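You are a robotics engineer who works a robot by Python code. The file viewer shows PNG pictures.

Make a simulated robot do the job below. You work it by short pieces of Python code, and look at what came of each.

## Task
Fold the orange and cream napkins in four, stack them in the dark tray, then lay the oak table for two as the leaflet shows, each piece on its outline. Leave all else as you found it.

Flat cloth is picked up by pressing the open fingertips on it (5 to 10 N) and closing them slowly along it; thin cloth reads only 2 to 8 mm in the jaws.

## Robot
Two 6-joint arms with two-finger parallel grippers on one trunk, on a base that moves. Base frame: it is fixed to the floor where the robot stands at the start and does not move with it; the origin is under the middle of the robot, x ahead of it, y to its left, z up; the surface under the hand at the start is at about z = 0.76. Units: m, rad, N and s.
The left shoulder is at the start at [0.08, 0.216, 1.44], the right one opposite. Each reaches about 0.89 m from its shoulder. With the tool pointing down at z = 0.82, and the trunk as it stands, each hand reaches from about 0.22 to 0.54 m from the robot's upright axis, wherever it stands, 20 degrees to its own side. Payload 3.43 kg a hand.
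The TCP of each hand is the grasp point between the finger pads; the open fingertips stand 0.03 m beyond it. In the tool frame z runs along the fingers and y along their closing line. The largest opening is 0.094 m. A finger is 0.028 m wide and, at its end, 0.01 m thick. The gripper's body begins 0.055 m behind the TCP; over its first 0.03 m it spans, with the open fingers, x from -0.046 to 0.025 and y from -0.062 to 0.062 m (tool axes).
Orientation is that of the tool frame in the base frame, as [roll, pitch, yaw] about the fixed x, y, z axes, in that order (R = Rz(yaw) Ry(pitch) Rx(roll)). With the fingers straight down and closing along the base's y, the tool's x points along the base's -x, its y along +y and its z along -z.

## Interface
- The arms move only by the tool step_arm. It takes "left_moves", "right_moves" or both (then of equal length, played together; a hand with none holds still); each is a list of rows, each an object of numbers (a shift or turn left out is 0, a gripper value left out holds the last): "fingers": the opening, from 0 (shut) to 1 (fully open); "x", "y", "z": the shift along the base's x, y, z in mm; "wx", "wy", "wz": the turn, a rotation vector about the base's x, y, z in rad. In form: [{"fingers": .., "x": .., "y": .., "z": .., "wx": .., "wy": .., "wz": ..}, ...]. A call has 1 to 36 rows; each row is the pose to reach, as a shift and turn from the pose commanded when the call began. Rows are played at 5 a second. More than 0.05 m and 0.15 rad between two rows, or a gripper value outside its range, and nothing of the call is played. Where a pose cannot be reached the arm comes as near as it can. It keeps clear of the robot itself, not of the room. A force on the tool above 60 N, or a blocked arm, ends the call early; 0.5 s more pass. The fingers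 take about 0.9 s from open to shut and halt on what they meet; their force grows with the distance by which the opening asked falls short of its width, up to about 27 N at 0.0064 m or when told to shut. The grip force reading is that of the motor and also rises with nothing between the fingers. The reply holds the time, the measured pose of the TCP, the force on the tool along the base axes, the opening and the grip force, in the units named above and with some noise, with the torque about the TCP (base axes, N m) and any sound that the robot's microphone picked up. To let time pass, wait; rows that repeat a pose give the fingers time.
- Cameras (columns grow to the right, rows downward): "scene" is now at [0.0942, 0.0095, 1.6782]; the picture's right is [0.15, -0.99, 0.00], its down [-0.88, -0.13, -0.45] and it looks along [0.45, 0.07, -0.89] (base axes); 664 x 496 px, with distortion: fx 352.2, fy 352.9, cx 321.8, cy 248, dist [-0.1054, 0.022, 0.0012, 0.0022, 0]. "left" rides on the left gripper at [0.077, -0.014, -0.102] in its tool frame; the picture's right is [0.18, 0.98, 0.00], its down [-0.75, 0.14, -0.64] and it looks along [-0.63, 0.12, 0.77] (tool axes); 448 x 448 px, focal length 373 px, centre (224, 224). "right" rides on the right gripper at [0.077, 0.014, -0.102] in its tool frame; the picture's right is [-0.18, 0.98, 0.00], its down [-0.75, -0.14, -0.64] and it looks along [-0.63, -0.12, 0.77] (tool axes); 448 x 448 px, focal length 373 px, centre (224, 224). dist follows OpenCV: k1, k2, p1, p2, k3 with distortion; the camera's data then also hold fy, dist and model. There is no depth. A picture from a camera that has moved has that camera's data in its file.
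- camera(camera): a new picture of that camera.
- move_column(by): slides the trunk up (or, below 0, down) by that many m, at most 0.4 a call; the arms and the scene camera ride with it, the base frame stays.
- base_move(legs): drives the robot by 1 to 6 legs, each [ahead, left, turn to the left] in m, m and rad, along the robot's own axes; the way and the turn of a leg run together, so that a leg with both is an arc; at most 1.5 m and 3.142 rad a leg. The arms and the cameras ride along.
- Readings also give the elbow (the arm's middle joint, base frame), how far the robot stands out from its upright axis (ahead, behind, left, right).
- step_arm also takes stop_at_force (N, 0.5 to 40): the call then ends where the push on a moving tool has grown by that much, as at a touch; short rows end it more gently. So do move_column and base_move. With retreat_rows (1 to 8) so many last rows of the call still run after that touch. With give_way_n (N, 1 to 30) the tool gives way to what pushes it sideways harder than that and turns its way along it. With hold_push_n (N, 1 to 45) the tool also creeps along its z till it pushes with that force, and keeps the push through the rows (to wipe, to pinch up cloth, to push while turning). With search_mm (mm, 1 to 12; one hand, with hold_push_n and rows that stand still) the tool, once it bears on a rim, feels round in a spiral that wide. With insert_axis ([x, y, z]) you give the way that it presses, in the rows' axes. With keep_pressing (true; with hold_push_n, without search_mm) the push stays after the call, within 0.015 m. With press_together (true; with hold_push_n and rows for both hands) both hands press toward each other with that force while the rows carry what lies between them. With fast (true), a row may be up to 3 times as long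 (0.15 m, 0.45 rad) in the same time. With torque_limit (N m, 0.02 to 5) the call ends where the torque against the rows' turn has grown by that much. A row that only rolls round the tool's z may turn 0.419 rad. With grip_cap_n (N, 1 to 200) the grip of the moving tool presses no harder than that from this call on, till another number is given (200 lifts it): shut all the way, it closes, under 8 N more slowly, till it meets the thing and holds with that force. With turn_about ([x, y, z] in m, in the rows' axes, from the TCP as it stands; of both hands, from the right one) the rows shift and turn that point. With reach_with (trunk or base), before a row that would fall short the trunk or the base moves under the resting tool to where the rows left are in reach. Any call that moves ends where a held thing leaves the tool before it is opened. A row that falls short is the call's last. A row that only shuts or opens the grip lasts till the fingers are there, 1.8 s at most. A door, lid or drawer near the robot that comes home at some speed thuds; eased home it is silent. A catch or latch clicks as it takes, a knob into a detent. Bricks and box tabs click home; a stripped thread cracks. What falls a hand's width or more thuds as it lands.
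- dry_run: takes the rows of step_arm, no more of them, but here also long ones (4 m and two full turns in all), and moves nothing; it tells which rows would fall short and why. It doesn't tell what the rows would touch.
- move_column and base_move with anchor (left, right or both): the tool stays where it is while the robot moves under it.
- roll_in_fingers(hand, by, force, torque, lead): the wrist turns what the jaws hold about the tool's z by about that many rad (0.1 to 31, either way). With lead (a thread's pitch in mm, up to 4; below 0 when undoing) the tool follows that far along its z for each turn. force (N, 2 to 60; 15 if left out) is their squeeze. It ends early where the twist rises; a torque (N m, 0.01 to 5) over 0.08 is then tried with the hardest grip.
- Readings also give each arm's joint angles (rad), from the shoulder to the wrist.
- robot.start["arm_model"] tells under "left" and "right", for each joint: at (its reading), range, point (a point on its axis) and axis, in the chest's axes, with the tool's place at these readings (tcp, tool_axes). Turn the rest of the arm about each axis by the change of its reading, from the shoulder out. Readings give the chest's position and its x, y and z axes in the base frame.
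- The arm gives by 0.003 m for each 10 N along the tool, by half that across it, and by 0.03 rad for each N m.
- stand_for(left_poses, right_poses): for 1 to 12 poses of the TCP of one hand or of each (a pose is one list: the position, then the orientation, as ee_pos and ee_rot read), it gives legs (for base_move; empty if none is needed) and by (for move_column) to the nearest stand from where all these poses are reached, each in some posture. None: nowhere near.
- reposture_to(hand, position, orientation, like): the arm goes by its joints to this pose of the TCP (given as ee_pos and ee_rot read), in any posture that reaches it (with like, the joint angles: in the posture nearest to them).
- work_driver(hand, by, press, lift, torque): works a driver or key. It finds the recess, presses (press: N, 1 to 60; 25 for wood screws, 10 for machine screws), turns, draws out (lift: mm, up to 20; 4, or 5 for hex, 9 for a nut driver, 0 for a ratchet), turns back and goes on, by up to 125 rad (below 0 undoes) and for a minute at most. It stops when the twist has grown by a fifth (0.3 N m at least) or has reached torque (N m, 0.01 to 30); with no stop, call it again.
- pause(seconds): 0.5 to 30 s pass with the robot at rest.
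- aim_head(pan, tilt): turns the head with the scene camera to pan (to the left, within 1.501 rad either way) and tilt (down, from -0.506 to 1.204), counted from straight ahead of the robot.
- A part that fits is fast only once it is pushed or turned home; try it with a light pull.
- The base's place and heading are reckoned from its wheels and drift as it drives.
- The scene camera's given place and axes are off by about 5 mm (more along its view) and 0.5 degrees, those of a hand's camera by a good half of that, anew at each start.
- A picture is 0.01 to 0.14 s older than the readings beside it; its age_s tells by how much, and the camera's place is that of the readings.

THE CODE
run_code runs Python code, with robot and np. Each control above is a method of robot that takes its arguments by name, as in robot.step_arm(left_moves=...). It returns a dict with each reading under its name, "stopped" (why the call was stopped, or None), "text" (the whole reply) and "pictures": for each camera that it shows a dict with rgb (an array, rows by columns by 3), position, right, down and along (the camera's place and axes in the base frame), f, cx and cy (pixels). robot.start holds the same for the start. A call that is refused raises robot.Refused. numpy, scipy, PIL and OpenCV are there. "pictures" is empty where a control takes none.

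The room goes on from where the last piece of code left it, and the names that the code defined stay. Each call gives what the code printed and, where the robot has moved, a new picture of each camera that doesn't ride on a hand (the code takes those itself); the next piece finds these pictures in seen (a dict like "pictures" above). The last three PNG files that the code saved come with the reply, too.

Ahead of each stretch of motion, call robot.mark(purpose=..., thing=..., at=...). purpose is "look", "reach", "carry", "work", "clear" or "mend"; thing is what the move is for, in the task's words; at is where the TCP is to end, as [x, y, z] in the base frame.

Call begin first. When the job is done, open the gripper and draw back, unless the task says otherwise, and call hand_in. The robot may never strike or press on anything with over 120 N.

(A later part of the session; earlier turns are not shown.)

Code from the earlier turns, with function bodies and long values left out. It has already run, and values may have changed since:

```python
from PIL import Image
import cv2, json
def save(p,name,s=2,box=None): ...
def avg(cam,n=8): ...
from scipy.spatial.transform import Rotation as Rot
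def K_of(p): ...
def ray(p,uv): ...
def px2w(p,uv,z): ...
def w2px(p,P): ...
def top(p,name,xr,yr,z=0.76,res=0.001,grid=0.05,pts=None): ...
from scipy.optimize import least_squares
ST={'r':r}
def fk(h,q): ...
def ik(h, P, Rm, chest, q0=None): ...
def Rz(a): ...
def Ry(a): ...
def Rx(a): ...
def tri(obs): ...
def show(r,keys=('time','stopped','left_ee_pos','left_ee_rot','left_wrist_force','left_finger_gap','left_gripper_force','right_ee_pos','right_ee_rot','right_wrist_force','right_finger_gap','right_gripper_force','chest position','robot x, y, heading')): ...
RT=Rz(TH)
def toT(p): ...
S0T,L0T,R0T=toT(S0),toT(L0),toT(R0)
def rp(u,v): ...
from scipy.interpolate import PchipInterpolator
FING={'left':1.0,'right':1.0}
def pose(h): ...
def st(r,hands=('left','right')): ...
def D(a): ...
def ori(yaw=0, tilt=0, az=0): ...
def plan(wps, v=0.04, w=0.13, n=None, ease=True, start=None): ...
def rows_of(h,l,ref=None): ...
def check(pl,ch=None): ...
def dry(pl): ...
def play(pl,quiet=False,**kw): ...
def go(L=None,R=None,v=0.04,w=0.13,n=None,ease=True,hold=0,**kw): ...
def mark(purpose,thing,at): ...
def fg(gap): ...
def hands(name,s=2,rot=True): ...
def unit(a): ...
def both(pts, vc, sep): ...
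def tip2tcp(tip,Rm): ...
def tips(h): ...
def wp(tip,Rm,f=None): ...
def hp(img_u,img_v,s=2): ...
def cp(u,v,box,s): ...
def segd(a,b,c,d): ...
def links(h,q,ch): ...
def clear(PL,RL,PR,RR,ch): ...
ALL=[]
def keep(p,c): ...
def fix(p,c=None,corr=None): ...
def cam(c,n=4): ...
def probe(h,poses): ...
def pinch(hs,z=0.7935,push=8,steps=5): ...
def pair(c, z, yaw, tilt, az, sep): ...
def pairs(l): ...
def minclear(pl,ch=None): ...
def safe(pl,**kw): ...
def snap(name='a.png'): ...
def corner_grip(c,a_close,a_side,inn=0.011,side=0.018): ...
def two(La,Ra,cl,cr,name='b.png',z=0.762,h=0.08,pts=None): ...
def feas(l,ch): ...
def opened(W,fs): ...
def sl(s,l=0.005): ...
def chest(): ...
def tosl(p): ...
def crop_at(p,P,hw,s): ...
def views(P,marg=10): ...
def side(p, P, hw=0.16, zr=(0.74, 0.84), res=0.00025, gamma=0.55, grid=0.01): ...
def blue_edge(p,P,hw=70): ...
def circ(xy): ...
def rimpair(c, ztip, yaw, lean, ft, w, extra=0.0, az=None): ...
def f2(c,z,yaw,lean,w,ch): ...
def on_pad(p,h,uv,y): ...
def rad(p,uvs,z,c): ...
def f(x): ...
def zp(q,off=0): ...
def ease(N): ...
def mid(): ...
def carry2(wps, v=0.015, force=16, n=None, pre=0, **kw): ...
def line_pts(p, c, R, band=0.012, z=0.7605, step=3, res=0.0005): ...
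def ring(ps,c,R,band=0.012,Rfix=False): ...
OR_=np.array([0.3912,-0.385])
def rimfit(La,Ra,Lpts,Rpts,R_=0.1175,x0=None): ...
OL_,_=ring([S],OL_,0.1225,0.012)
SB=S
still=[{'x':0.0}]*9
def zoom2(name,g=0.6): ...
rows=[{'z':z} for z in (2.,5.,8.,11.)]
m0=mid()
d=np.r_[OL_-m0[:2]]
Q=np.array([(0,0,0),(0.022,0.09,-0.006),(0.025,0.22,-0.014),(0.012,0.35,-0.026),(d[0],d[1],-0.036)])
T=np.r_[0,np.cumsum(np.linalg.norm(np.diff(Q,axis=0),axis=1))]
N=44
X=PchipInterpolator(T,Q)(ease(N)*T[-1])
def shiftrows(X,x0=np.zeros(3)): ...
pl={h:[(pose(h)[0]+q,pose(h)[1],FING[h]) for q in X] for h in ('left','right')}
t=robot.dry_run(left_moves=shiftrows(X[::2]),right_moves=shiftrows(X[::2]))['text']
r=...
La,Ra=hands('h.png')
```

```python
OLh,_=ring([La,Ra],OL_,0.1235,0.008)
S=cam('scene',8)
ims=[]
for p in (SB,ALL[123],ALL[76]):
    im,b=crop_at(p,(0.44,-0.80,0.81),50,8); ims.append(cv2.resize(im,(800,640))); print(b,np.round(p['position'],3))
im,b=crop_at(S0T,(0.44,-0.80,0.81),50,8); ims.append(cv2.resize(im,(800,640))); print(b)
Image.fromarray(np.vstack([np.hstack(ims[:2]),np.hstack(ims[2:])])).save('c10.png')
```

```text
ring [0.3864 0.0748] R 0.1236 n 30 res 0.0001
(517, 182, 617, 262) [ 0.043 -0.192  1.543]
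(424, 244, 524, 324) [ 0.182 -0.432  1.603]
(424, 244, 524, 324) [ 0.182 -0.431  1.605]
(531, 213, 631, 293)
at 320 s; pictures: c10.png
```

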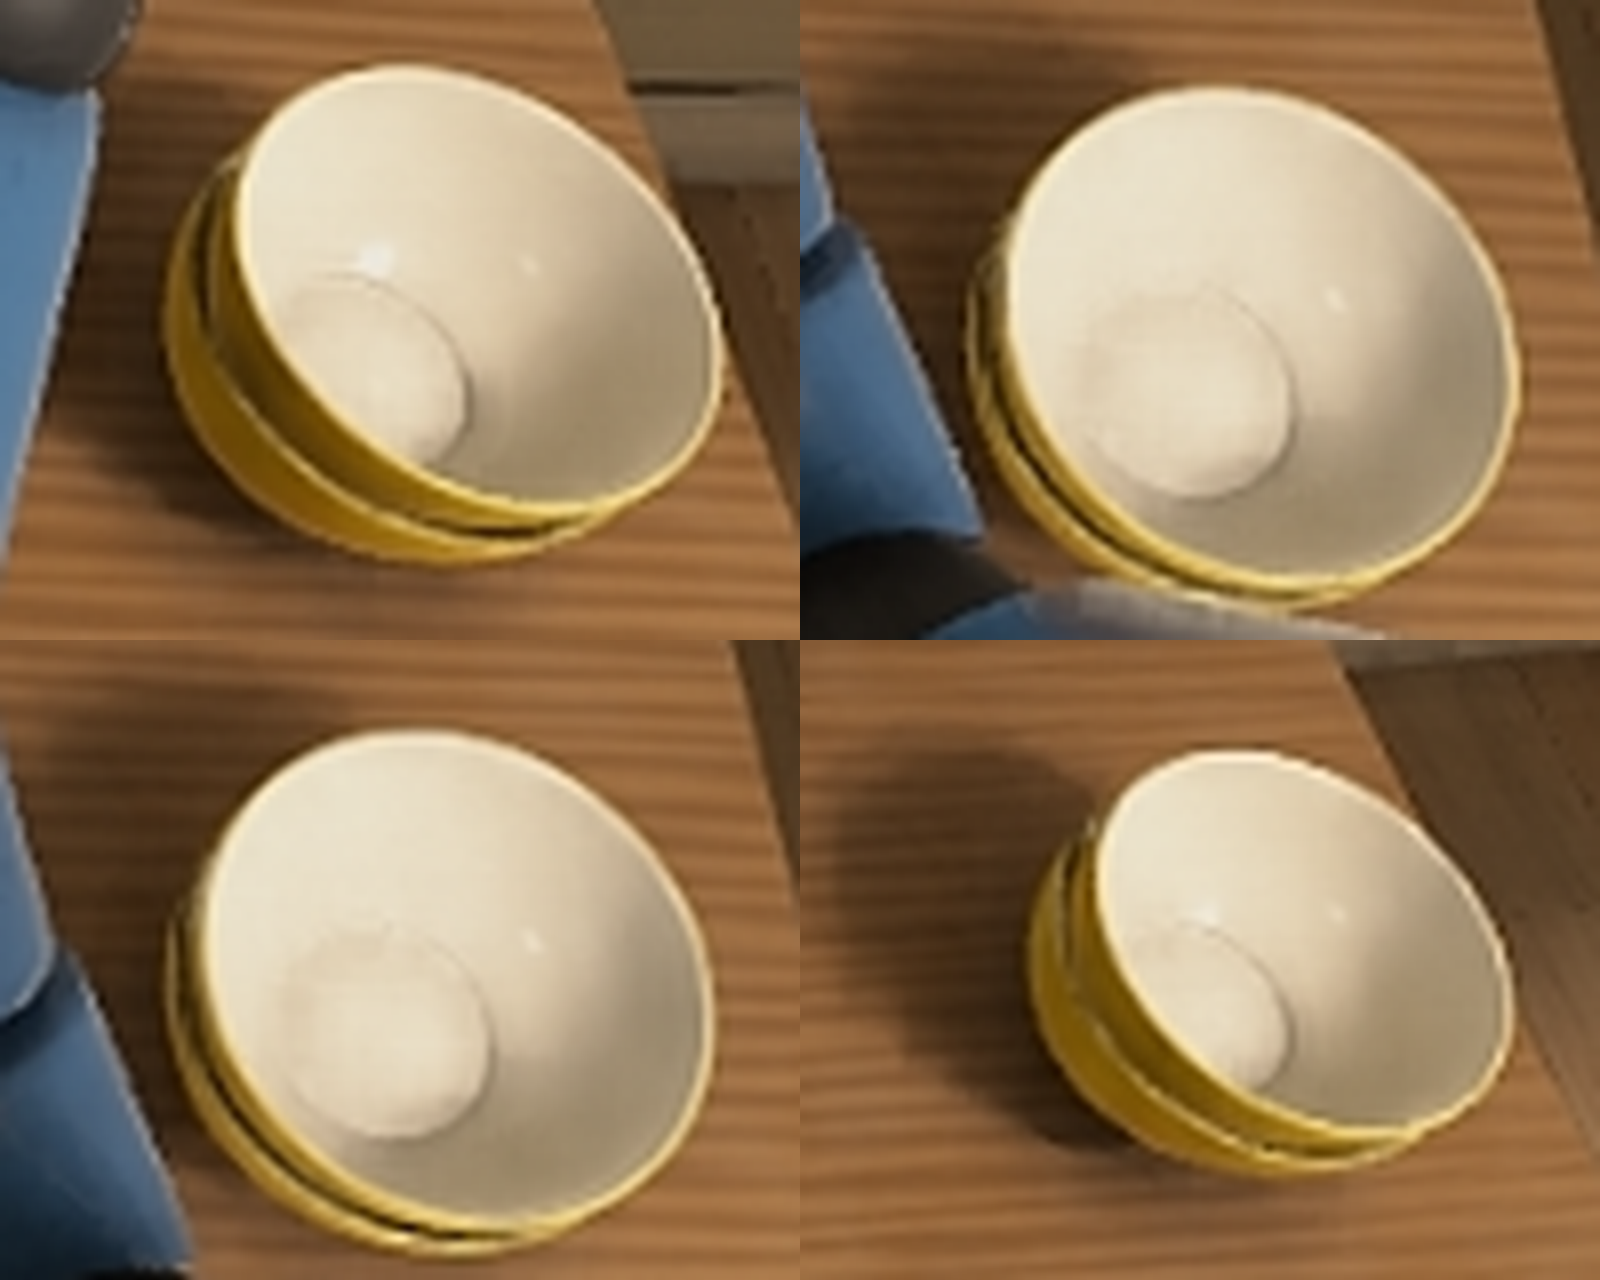

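```python
def cq(q,b,s=8,off=(0,0)): return (b[0]+(q[0]-off[0]+0.5)/s-0.5,b[1]+(q[1]-off[1]+0.5)/s-0.5)
b1=(517,182); b2=(424,244)
t1=[cq(q,b1) for q in [(405,70),(320,92),(262,145),(243,215),(268,300),(340,400),(430,470),(550,508),(640,490),(700,435),(718,360),(690,255),(620,165),(510,92)]]
t2=[cq(q,b2,off=(0,640)) for q in [(420,735),(320,760),(240,835),(207,940),(235,1060),(310,1160),(400,1210),(490,1226),(600,1190),(680,1115),(710,1015),(675,885),(600,800),(510,748)]]
l1=[cq(q,b1) for q in [(200,215),(190,270),(215,360),(290,445),(370,505),(460,537),(530,540)]]
l2=[cq(q,b2,off=(0,640)) for q in [(183,960),(215,1080),(280,1165),(360,1218),(450,1243)]]
fl1=[cq(q,b1) for q in [(310,275),(380,283),(440,330),(470,395),(450,455)]]
fl2=[cq(q,b2,off=(0,640)) for q in [(380,922),(450,955),(492,1040),(460,1115),(390,1138),(315,1100),(275,1020),(310,945)]]
p2=ALL[76]; c76,_=ring([p2],(0.567,-0.521),0.0345,0.012); off=np.array([0.5734,-0.5231])-c76
mc1=px2w(SB,(1009/2,610/2),0.7605); print('off',off,mc1)
dth=0.012; rel=np.array([0.43,-0.79])-c76; off=off+dth*np.array([-rel[1],rel[0]]); print(off)
for nm,a,b,x0 in (('top',t1,t2,[0.43,-0.79,0.85,0.075]),('low',l1,l2,[0.43,-0.79,0.83,0.075]),('floor',fl1,fl2,[0.43,-0.79,0.79,0.035])):
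    s=least_squares(lambda x: np.r_[rad(SB,a,x[2],x[:2]),rad(p2,b,x[2],x[:2]-off)]-x[3],x0); print(nm,np.round(s.x,4),np.round(np.abs(s.fun).max()*1000,1))
    if nm=='top': BT=s.x
s=least_squares(lambda x: rad(SB,l1,x[0],BT[:2])-BT[3],[0.83]); print('low z if coaxial',s.x)
s=least_squares(lambda x: np.r_[rad(SB,fl1,x[0],BT[:2]),rad(p2,fl2,x[0],BT[:2]-off)]-x[1],[0.79,0.035]); print('floor if coaxial',s.x,np.abs(s.fun).max())
```

```text
ring [ 0.567  -0.5291] R 0.0344 n 93 res 0.0002
off [0.00638929 0.00602707] [ 0.24818774 -0.61665193  0.7605    ]
[0.00951976 0.00438294]
top [ 0.4326 -0.7903  0.8558  0.0726] 3.7
low [ 0.4379 -0.797   0.8234  0.0754] 1.6
floor [ 0.4354 -0.7938  0.7928  0.0341] 2.5
low z if coaxial [0.82912076]
floor if coaxial [0.79895951 0.03351727] 0.002434731089166503
at 320 s; pictures: none, as the robot has not moved
```

```python
sil=[cq(q,b1) for q in [(178,240),(166,290),(165,325),(176,385),(215,457),(280,517),(360,555),(440,566),(520,553)]]
for z in np.arange(0.76,0.83,0.008): print(round(z,3),np.round(rad(SB,sil,z,(0.435,-0.794)).min(),4),end=' | ')
print()
def bowlgrip(c,zrim,phi,wall=12,depth=0.02,f=None,dr=0.0,Rb=0.0728):
    Rm=ori(90+phi,wall,phi); rim=np.array([c[0],c[1],zrim])-unit(phi)*(Rb+dr)
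    return wp(rim+Rm[:,2]*depth,Rm,f)
ch=chest()
for nm,c,z,phi in (('pick',(0.433,-0.791),0.855,0),('pick',(0.433,-0.791),0.855,-20),('pickup',(0.433,-0.791),0.915,0),('right',OR_,0.835,0),('right+',OR_,0.89,0),('right+',OR_,0.89,20),('mid',(0.40,-0.16),0.88,20),('left',OL_,0.835,20),('left',OL_,0.835,35)):
    w=bowlgrip(c,z,phi); q,e,el=ik('right',w[0],w[1],ch,ST['r']['right_joint angles']); print(nm,phi,round(e,4),np.round(q,2),np.round(el,2))
```

```text
0.76 0.0383 | 0.768 0.0452 | 0.776 0.052 | 0.784 0.0588 | 0.792 0.0643 | 0.8 0.0686 | 0.808 0.0716 | 0.816 0.0746 | 0.824 0.0772 | 
pick 0 0.0 [ 0.92  0.35  0.    1.51  0.17 -1.73 -2.46] [ 0.13 -0.54  1.01]
pick -20 0.0 [ 0.85  0.27  0.    1.62  0.1  -1.71 -2.05] [ 0.12 -0.51  1.  ]
pickup 0 0.0 [ 0.92  0.39  0.    1.64  0.18 -1.9  -2.43] [ 0.13 -0.55  1.02]
right 0 0.0 [-0.12 -0.29  0.    2.18 -0.03 -1.68 -1.46] [-0.04 -0.42  0.98]
right+ 0 0.0 [-0.12 -0.24  0.    2.32 -0.03 -1.87 -1.46] [-0.02 -0.42  0.98]
right+ 20 0.0 [ 0.04 -0.22  0.    2.31  0.08 -1.89 -1.93] [-0.01 -0.41  0.98]
mid 20 0.0 [-0.69  0.    0.    2.05 -0.07 -1.85 -1.26] [ 0.06 -0.39  0.98]
left 20 0.0 [-1.07  0.45  0.    1.29 -0.14 -1.58 -0.86] [ 0.12 -0.25  1.03]
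left 35 0.0 [-1.02  0.4   0.    1.37 -0.08 -1.58 -1.17] [ 0.12 -0.27  1.02]
at 320 s; pictures: none, as the robot has not moved
```

```python
mark('carry','top blue plate',(0.386,0.074,0.805))
X=np.array([(0.0002,0.002,-0.004),(0.0004,0.0033,-0.008),(0.0004,0.0033,-0.011),(0.0004,0.0033,-0.013)])
r=robot.step_arm(left_moves=shiftrows(X),right_moves=shiftrows(X)); st(r); print(mid())
BC=np.array([0.433,-0.791])
mark('clear','top blue plate',(0.386,0.074,0.83))
e=unit(100); pL,RL=pose('left'); pR,RR=pose('right'); up=np.array([0,0,1.])
r=go(L=[(pL+e*0.008,RL,None),(pL+e*0.014+up*0.02,RL,None)],R=[(pR-e*0.008,RR,None),(pR-e*0.014+up*0.02,RR,None)],v=0.007,ease=False)
G=bowlgrip(BC,0.855,0,wall=14,depth=-0.028,f=fg(0.04),Rb=0.074)
mark('reach','top bowl',G[0])
pl=plan({'left':[wp((0.355,0.235,0.835),ori(-78,4,60),fg(0.07)),wp((0.35,0.27,0.875),ori(-70,8,20),fg(0.07)),wp((0.35,0.29,0.89),ori(-65,10,0),fg(0.07))],
         'right':[wp((0.395,-0.17,0.845),ori(97,8,-40),fg(0.065)),wp((0.365,-0.58,0.895),ori(92,14,-5),fg(0.045)),G]},v=0.045)
check(pl); r=safe(pl)
La,Ra=hands('h.png')
```

```text
t=321.1 stopped=None chest=[-0.051, -0.2, 1.338, -0.002]
  L p=[0.3647, 0.1958, 0.8069] z=[-0.01, 0.12, -0.993] y=[0.985, 0.171, 0.011] F=[-5.5, 20.0, 4.7] M=[0.24, -0.3, -0.28] gap=0.0757 grip=0.4 elbowz=0.98
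  R p=[0.4078, -0.0467, 0.8072] z=[0.021, -0.118, -0.993] y=[-0.984, -0.178, 0.0] F=[1.9, -21.6, 8.1] M=[-0.28, -0.12, 0.22] gap=0.0767 grip=1.1 elbowz=1.05
[0.3864043  0.07455469 0.77726658]
t=323.0 stopped=None chest=[-0.05, -0.199, 1.338, -0.002]
  L p=[0.3637, 0.2043, 0.8253] z=[-0.016, 0.097, -0.995] y=[0.984, 0.176, 0.002] F=[-0.1, -0.4, 0.7] M=[-0.11, -0.02, -0.07] gap=0.0755 grip=0.0 elbowz=0.98
  R p=[0.4093, -0.0535, 0.8262] z=[0.016, -0.097, -0.995] y=[-0.984, -0.178, 0.002] F=[2.0, 1.9, -1.8] M=[-0.14, 0.4, -0.09] gap=0.0762 grip=0.1 elbowz=1.04
check left rows 18 worst 0.0000 bad [] min elbow z 0.98 max joint step 0.04 q_end [0.78, 0.18, 0.0, 1.94, 0.13, -1.99, -1.85]
check right rows 18 worst 0.0000 bad [] min elbow z 0.97 max joint step 0.23 q_end [0.95, 0.34, 0.0, 1.66, 0.21, -1.86, -2.45]
t=327.1 stopped=None chest=[-0.05, -0.199, 1.338, -0.002]
  L p=[0.345, 0.2897, 0.9192] z=[0.176, -0.001, -0.984] y=[0.893, 0.421, 0.159] F=[-2.1, -1.7, 1.6] M=[0.11, -0.45, 0.04] gap=0.0695 grip=0.1 elbowz=0.99
  R p=[0.345, -0.791, 0.9118] z=[0.24, -0.001, -0.971] y=[-0.971, -0.005, -0.24] F=[1.0, 1.8, -2.4] M=[-0.11, 0.21, -0.13] gap=0.0402 grip=0.1 elbowz=1.01
at 327 s; pictures: scene, h.png
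```

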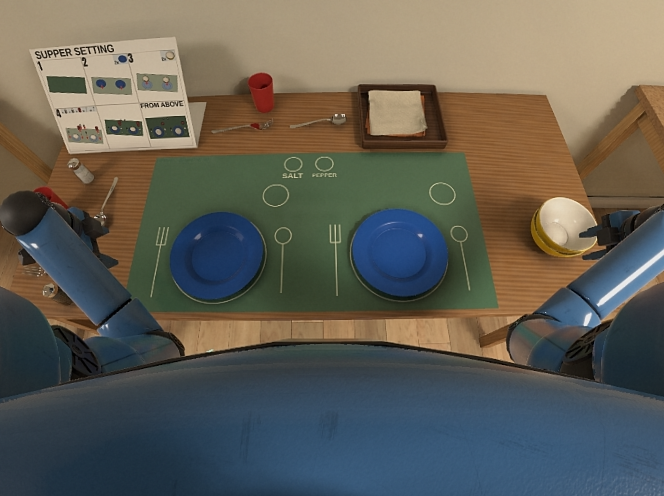

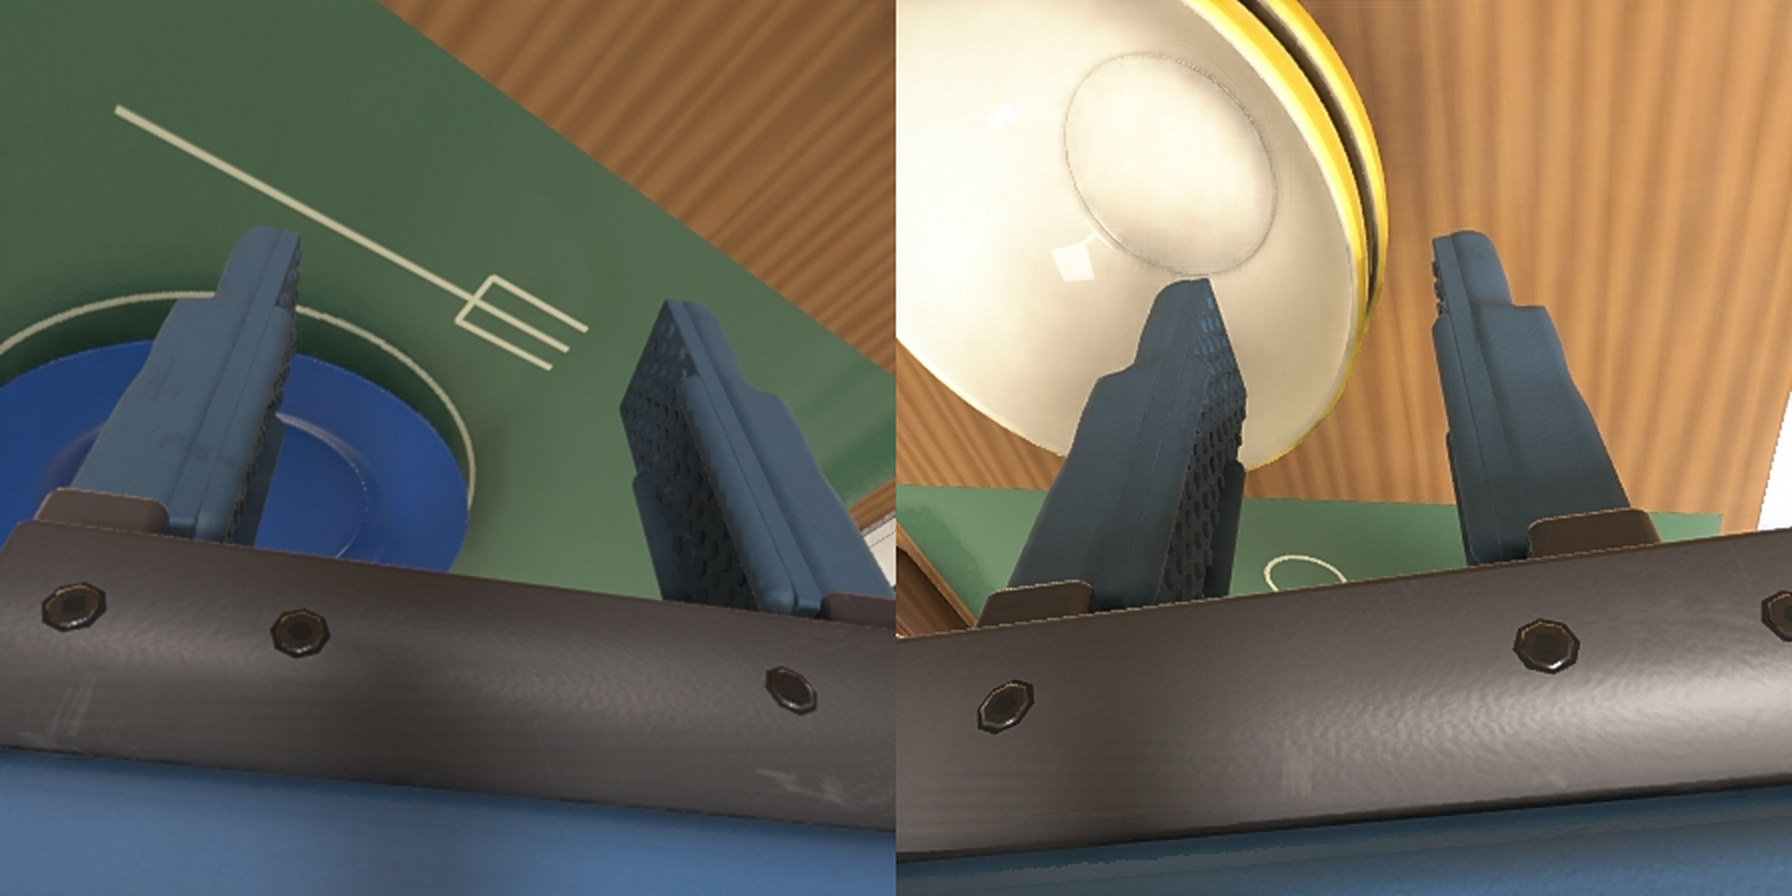

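```python
th=[hp(*q) for q in [(1215,3),(1265,65),(1305,130),(1340,205),(1357,280),(1355,345),(1330,410),(1290,448),(1255,466),(1060,468),(1000,435),(940,385),(900,342)]]
lh=[hp(*q) for q in [(1272,2),(1315,55),(1350,120),(1373,190),(1380,250)]]
fh=[hp(*q) for q in [(1150,52),(1085,75),(1066,140),(1095,225),(1190,275),(1255,250),(1276,190),(1260,120),(1210,68)]]
def rad3(p,uvs,c,n):
    Dd=ray(p,np.array(uvs)); n=np.array([n[0],n[1],1.]); t=((np.array(c)-p['position'])@n)/(Dd@n); return np.linalg.norm(p['position']+Dd*t[:,None]-np.array(c),axis=1)
s=least_squares(lambda x: np.r_[rad3(Ra,th,x[:3],x[4:6])-x[3],0.5*(rad3(SB,t1,x[:3],x[4:6])-x[3])],[0.433,-0.791,0.855,0.074,0,0]); print('top',np.round(s.x,4),np.round(np.abs(s.fun).max()*1000,1)); BT=s.x
s=least_squares(lambda x: np.r_[rad(Ra,th,x[2],x[:2])-x[3],0.5*(rad(SB,t1,x[2],x[:2])-x[3])],[0.433,-0.791,0.855,0.074]); print('top level',np.round(s.x,4),np.round(np.abs(s.fun).max()*1000,1))
s=least_squares(lambda x: np.r_[rad(Ra,lh,x[2],x[:2])-BT[3],0.5*(rad(SB,l1,x[2],x[:2])-BT[3])],[0.433,-0.791,0.83]); print('low',np.round(s.x,4),np.round(np.abs(s.fun).max()*1000,1)); BL=s.x
s=least_squares(lambda x: np.r_[rad(Ra,fh,x[2],x[:2])-x[3],0.5*(rad(SB,fl1,x[2],x[:2])-x[3])],[0.433,-0.791,0.79,0.034]); print('floor',np.round(s.x,4),np.round(np.abs(s.fun).max()*1000,1))
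S=cam('scene',8); SC=S
for nm,c in (('L',OL_),('R',OR_)):
    e=blue_edge(S,(c[0],c[1],0.77)); W=px2w(S,e,0.7815); print(nm,circ(W[:,:2]),c)
```

```text
top [ 0.4306 -0.7927  0.8543  0.0758  0.0111 -0.0702] 2.3
top level [ 0.4289 -0.7913  0.857   0.0751] 4.0
low [ 0.4303 -0.7936  0.8308] 2.3
floor [ 0.4307 -0.7921  0.7922  0.0364] 1.5
L (array([0.38507536, 0.07239153, 0.11642463]), np.float64(0.000584006296083503)) [0.38598628 0.07270237]
R (array([ 0.39444178, -0.38402819,  0.11810841]), np.float64(0.0006780544155480933)) [ 0.3912 -0.385 ]
at 327 s; pictures: none, as the robot has not moved
```

```python
n=np.array([BT[4],BT[5],1.]); n/=np.linalg.norm(n); Ral=Rot.from_rotvec(np.cross([0,0,1],n)).as_matrix(); c3=np.array(BT[:3])
g=bowlgrip(c3,c3[2],0,wall=14,depth=0.018,f=fg(0.03),Rb=0.0752)
G=(c3+Ral@(g[0]-c3),Ral@g[1],g[2])
mark('reach','top bowl',G[0])
r=go(R=[(G[0]-G[1][:,2]*0.02,G[1],fg(0.034)),G],v=0.012)
r=robot.step_arm(right_moves=[{'fingers':0.0}]); FING['right']=0; st(r,('right',))
La,Ra=hands('h.png')
```

```text
t=328.4 stopped=None chest=[-0.05, -0.199, 1.338, -0.002]
  R p=[0.3526, -0.7935, 0.8661] z=[0.232, 0.069, -0.97] y=[-0.973, 0.02, -0.231] F=[0.6, 0.0, 0.0] M=[0.1, 0.27, 0.11] gap=0.0302 grip=0.1 elbowz=1.01
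t=329.4 stopped=None chest=[-0.05, -0.199, 1.338, -0.002]
  R p=[0.3533, -0.7933, 0.8665] z=[0.243, 0.068, -0.968] y=[-0.97, 0.016, -0.243] F=[1.2, 0.8, -0.2] M=[-0.0, -0.25, 0.12] gap=0.0059 grip=27.0 elbowz=1.01
at 329 s; pictures: scene, h.png
```

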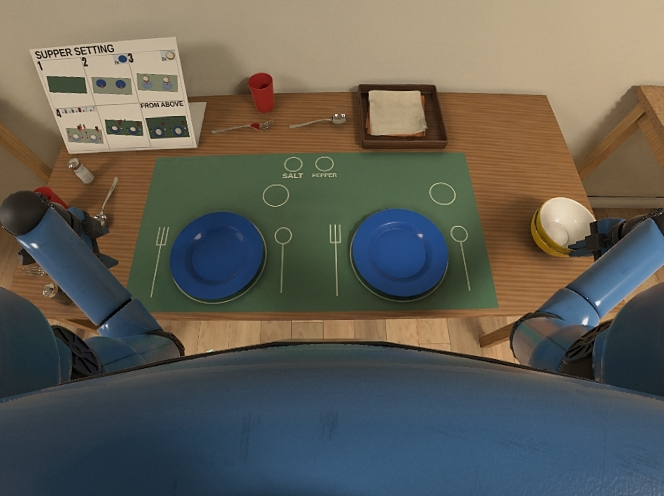

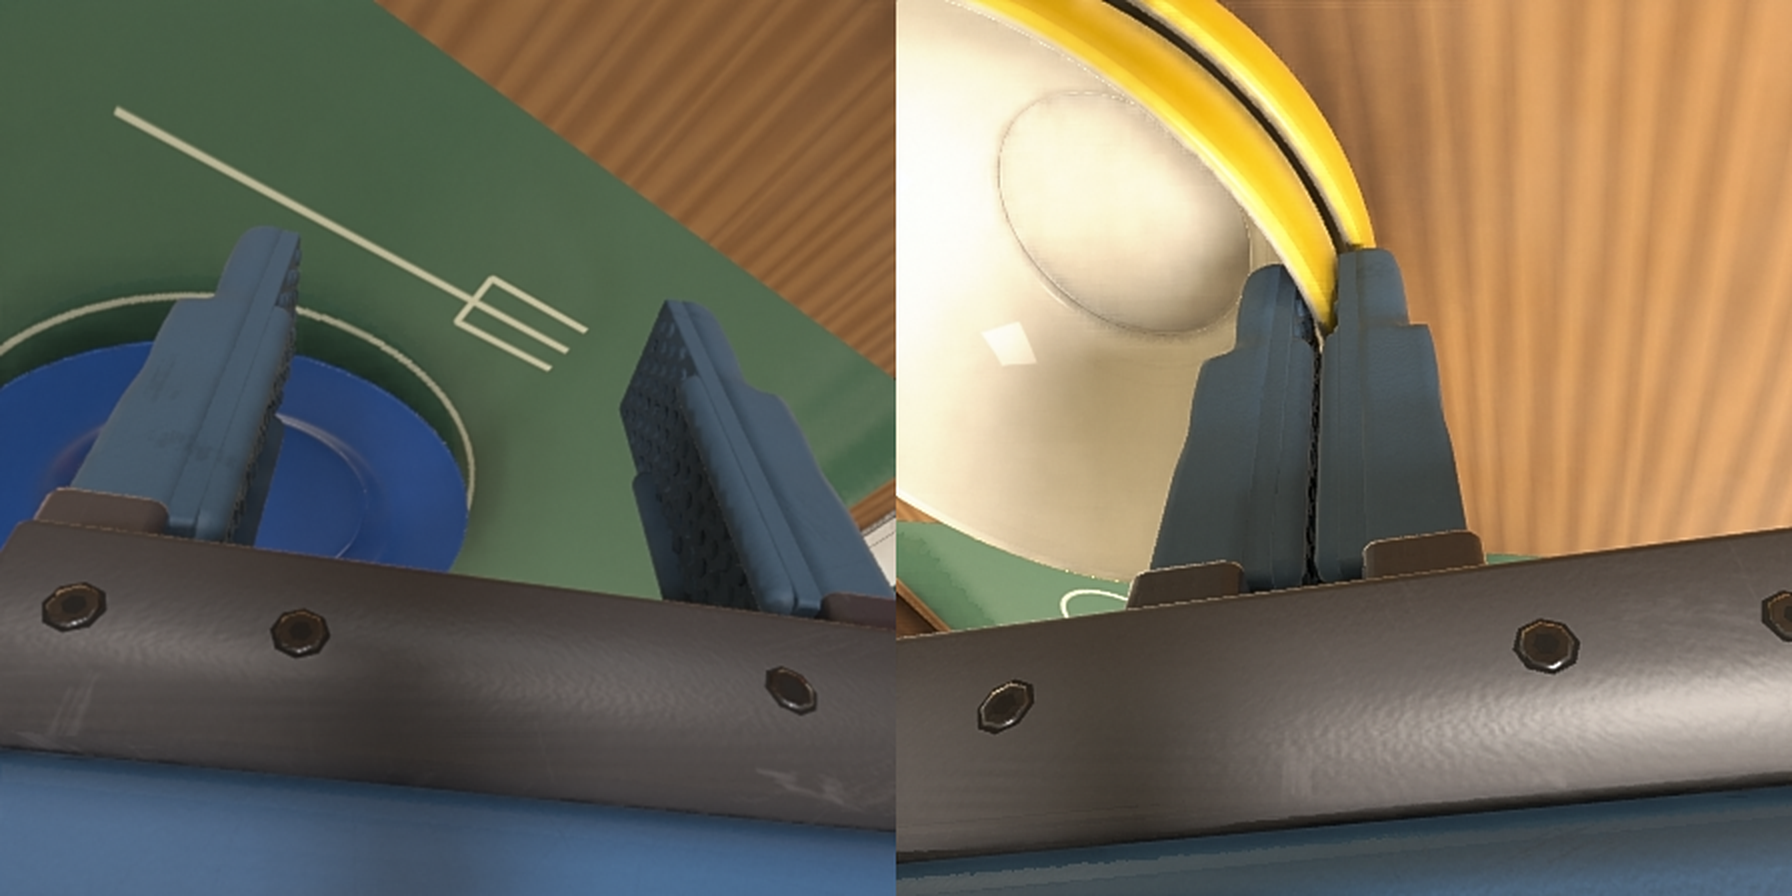

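```python
PL=np.array([0.3852,0.0728]); PRt=np.array([0.3935,-0.3843])
def bg(c,z,phi,f=None,depth=0.018): return bowlgrip(c,z,phi,wall=14,depth=depth,f=f,Rb=0.0752)
mark('carry','top bowl',bg(PL,0.837,25)[0])
p,Rm=pose('right')
pl=plan({'right':[(p+n*0.03,Rm,None),bg((0.43,-0.785),0.918,0),bg((0.42,-0.64),0.922,0),bg((0.41,-0.38),0.90,8),bg((0.40,-0.14),0.885,18),bg(PL+np.array([0,-0.02]),0.872,25),bg(PL,0.852,25)]},v=0.032)
check(pl); r=safe(pl)
La,Ra=hands('h.png')
S=cam('scene',8); save(S,'s.png',8,(150,180,290,310))
```

```text
check right rows 30 worst 0.0000 bad [] min elbow z 0.97 max joint step 0.12 q_end [-1.07, 0.41, 0.0, 1.41, -0.14, -1.62, -0.96]
NOT PLAYED: right hand would fall short: row 27, 28, 29, 30 (row 27: the arm would meet the robot's body; short by 0.005 m and 0.0 rad; no clear posture reaches the last pose from here; it does with the base 0.0 m ahead and 0.1 to the left; it does with the tool turned by [0.017, 0.262, 0.035] rad about the base axes; with reach_with the robot looks for a place from which the rows are in reach)
check right rows 30 worst 0.0000 bad [] min elbow z 0.97 max joint step 0.12 q_end [-1.07, 0.41, 0.0, 1.41, -0.14, -1.62, -0.96]
at 329 s; pictures: scene, h.png, s.png
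```

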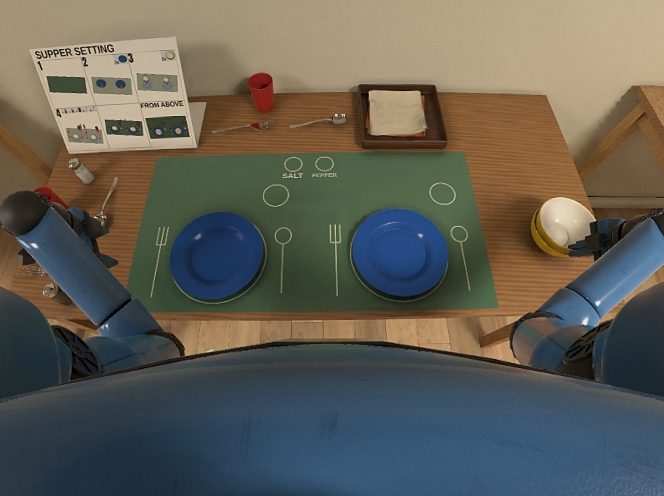

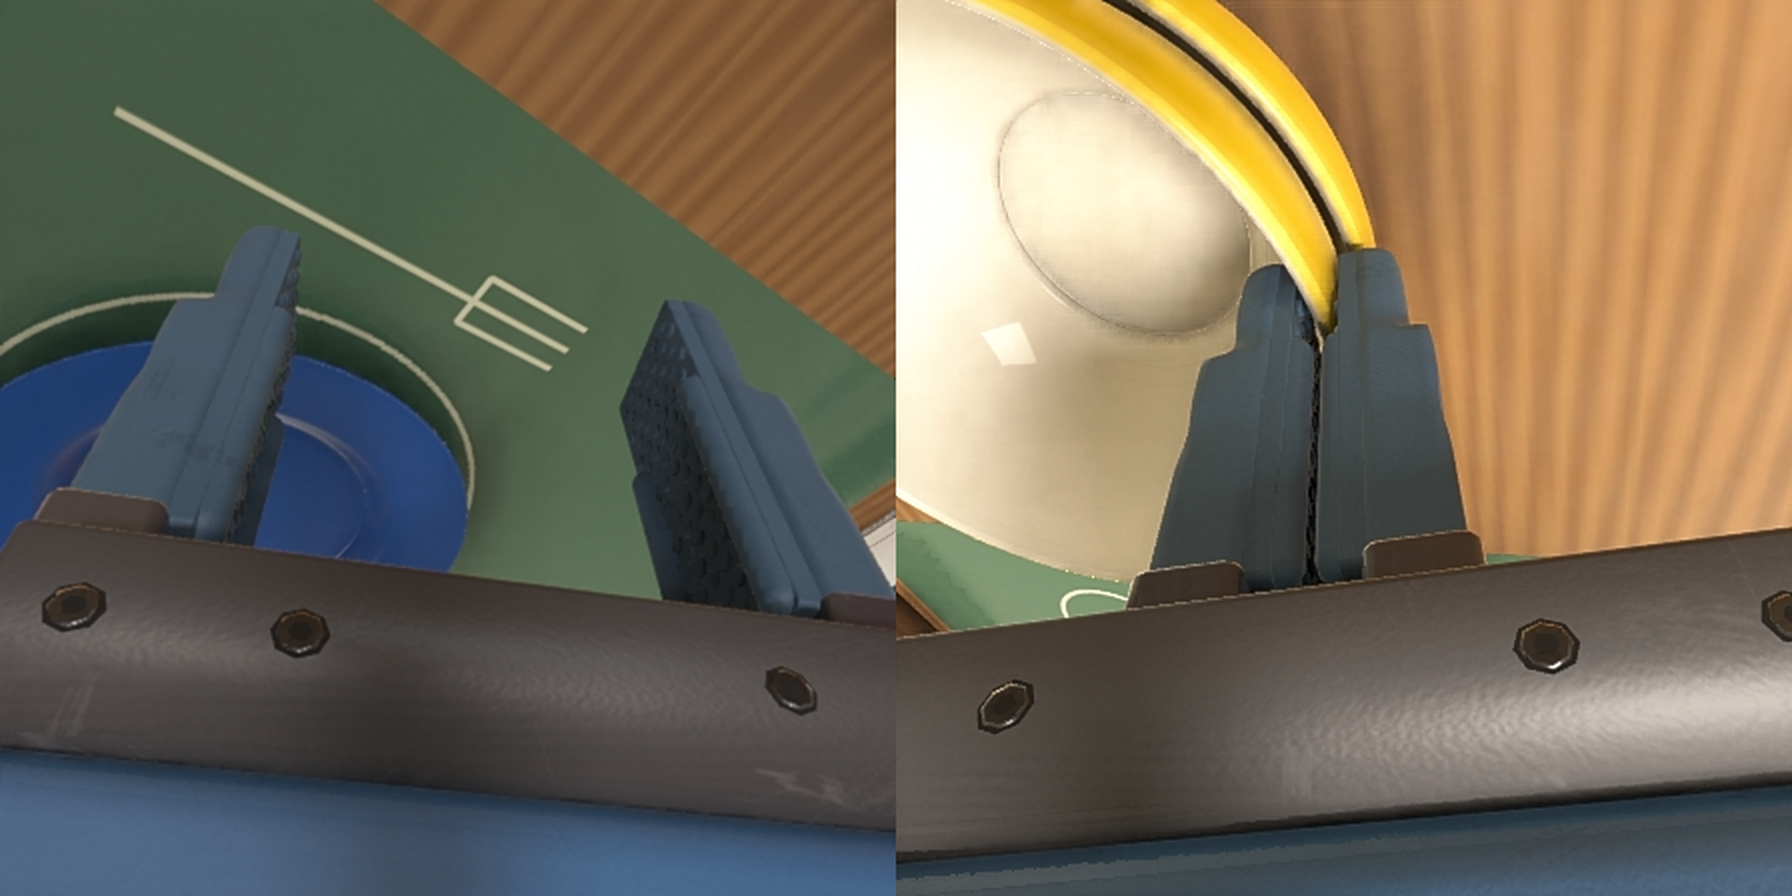

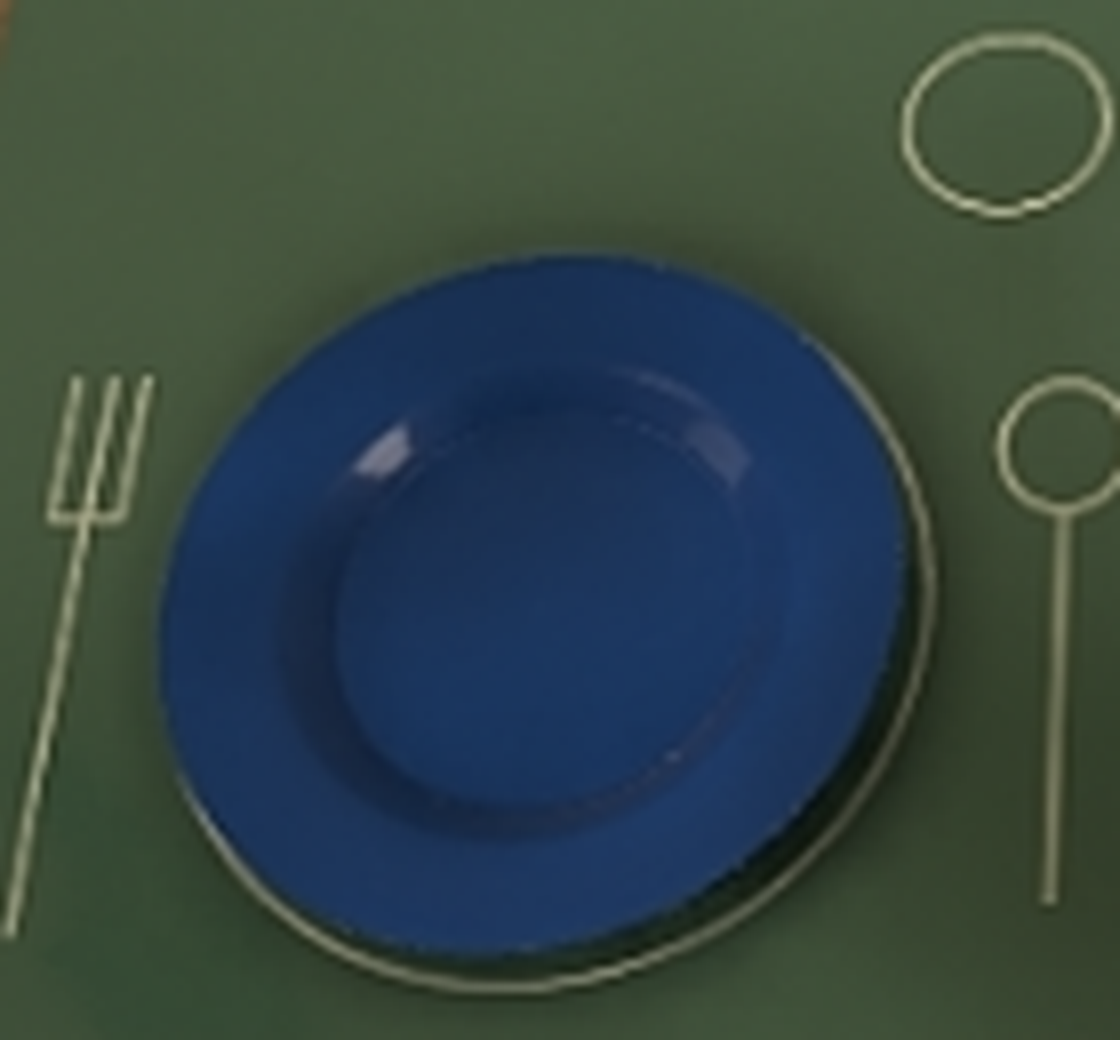

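```python
p,Rm=pose('right')
for PH in (50,60,70,80):
    pl=plan({'right':[(p+n*0.03,Rm,None),bg((0.43,-0.785),0.918,0),bg((0.42,-0.64),0.922,0.1*PH),bg((0.41,-0.38),0.90,0.45*PH),bg((0.40,-0.14),0.885,0.8*PH),bg(PL+np.array([0,-0.02]),0.872,PH),bg(PL,0.852,PH)]},v=0.032)
    pl2={'right':pl['right'][::2]+[pl['right'][-1],bg(PL,0.835,PH,0)]}
    t=robot.dry_run(right_moves=rows_of('right',pl2['right']))['text']; print(PH,len(pl['right']),t[:150])
    if 'every row' in t: break
PH+=5
pl=plan({'right':[(p+n*0.03,Rm,None),bg((0.43,-0.785),0.918,0),bg((0.42,-0.64),0.922,0.1*PH),bg((0.41,-0.38),0.90,0.45*PH),bg((0.40,-0.14),0.885,0.8*PH),bg(PL+np.array([0,-0.02]),0.872,PH),bg(PL,0.852,PH)]},v=0.032)
mark('carry','top bowl',bg(PL,0.837,PH)[0])
check(pl); r=safe(pl)
La,Ra=hands('h.png')
S=cam('scene',8); save(S,'s.png',8,(150,180,290,310))
```

```text
50 29 every row is in reach
check right rows 29 worst 0.0006 bad [] min elbow z 0.97 max joint step 0.12 q_end [-0.94, 0.35, 0.0, 1.5, 0.01, -1.6, -1.6]
t=335.7 stopped=None chest=[-0.049, -0.199, 1.338, -0.002]
  R p=[0.3404, 0.009, 0.8636] z=[0.128, 0.181, -0.975] y=[-0.563, -0.796, -0.222] F=[0.4, -0.6, -4.1] M=[-0.08, 0.31, -0.07] gap=0.0053 grip=26.9 elbowz=1.01
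at 336 s; pictures: scene, h.png, s.png
```

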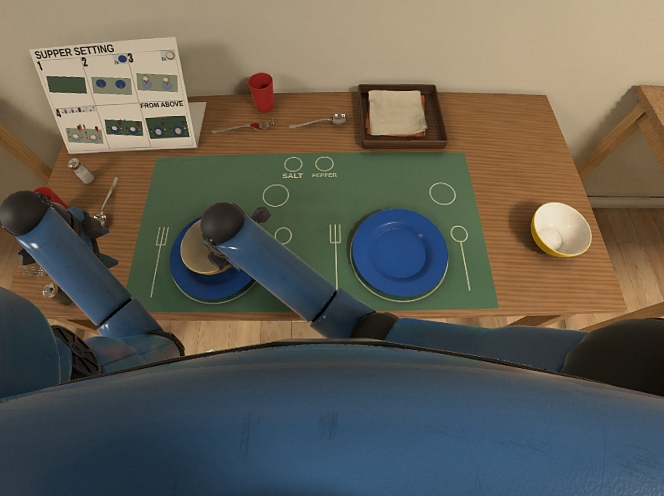

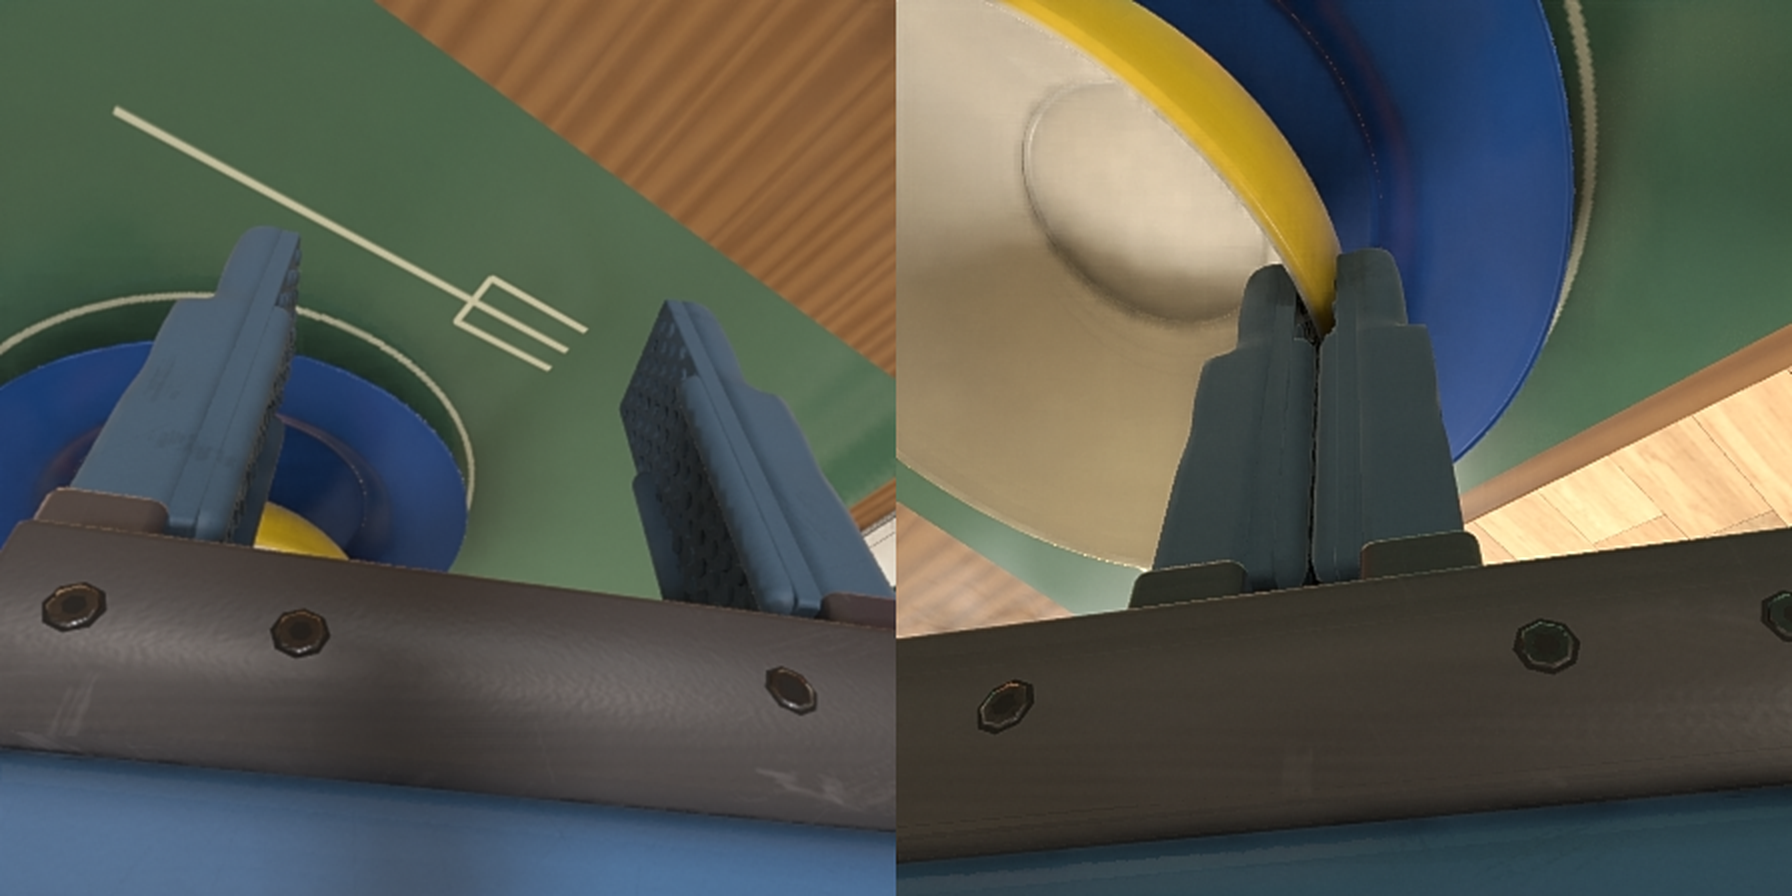

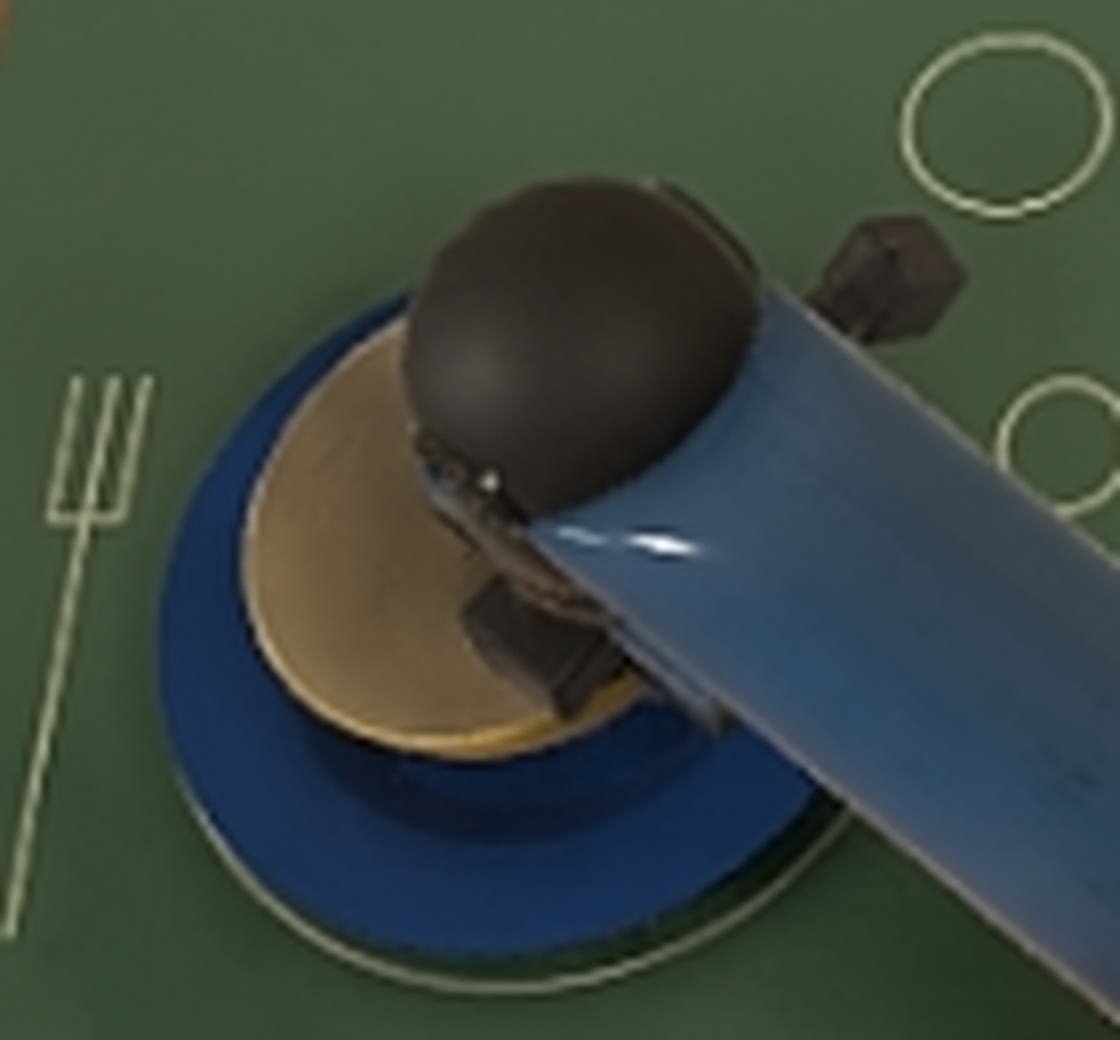

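```python
def bowlfit(obs,fobs,x0):
    def f(x):
        n=np.array([x[3],x[4],1.]); n/=np.linalg.norm(n); cf=x[:3]-n*0.062
        return np.concatenate([w*(rad3(p,uv,x[:3],x[3:5])-R_) for p,uv,w,R_ in obs]+[w*(rad3(p,uv,cf,x[3:5])-0.0364) for p,uv,w in fobs])
    s=least_squares(f,x0); n=np.array([s.x[3],s.x[4],1.]); n/=np.linalg.norm(n)
    print('bowl',np.round(s.x[:3],4),'axis',np.round(n,3),'tilt %.1f'%np.degrees(np.arccos(n[2])),'res',np.round(np.abs(s.fun).max()*1000,1)); return s.x[:3],n
rh=[hp(*q) for q in [(990,3),(1060,38),(1130,88),(1200,152),(1260,222),(1305,295),(1140,567),(1060,546),(980,510),(900,461)]]
fh2=[hp(*q) for q in [(1100,83),(1050,98),(1024,155),(1045,235),(1100,292),(1170,322),(1225,316)]]
rs=[cq(q,(150,180)) for q in [(400,322),(320,385),(268,465),(247,560),(268,650),(330,715),(420,741),(500,735),(550,718)]]
cB,nB=bowlfit([(Ra,rh,1,0.0752),(S,rs,0.5,0.0755)],[(Ra,fh2,1)],[*PL,0.85,0,0])
print('target',PL, 'foot',cB-nB*0.0705)
W=px2w(Ra,np.array([hp(*q) for q in [(1540,5),(1563,80),(1574,170),(1568,260),(1545,345),(1505,410),(1460,455)]]),0.7815); print('plate radial from hand',np.round(np.hypot(*(W[:,:2]-PL).T),4))
```

```text
bowl [0.384  0.0688 0.8484] axis [-0.009  0.122  0.992] tilt 7.1 res 3.7
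target [0.3852 0.0728] foot [0.38468042 0.06016108 0.7784314 ]
plate radial from hand [0.1183 0.1185 0.1184 0.1183 0.119  0.1188 0.1186]
at 336 s; pictures: none, as the robot has not moved
```

```python
def align(n):
    ax=np.cross(n,[0,0,1.]); s=np.linalg.norm(ax); return Rot.from_rotvec(ax/s*np.arcsin(s)).as_matrix() if s>1e-6 else np.eye(3)
def placed(h,foot,n,target):
    p,Rm=pose(h); A=align(n); return (np.array(target)+A@(p-foot),A@Rm,None)
foot=cB-nB*0.0705
W1=placed('right',foot,nB,(PL[0],PL[1],0.772)); W2=placed('right',foot,nB,(PL[0],PL[1],0.7652))
mark('carry','top bowl',W2[0])
pl=plan({'right':[W1,W2]},v=0.005,w=0.05); r=safe(pl)
La,Ra=hands('h.png')
```

```text
t=337.2 stopped=None chest=[-0.05, -0.199, 1.338, -0.002]
  R p=[0.3414, 0.0105, 0.8458] z=[0.13, 0.311, -0.942] y=[-0.56, -0.761, -0.328] F=[-0.6, -0.8, 3.2] M=[-0.1, 0.09, -0.1] gap=0.0053 grip=27.0 elbowz=1.00
at 337 s; pictures: scene, h.png
```

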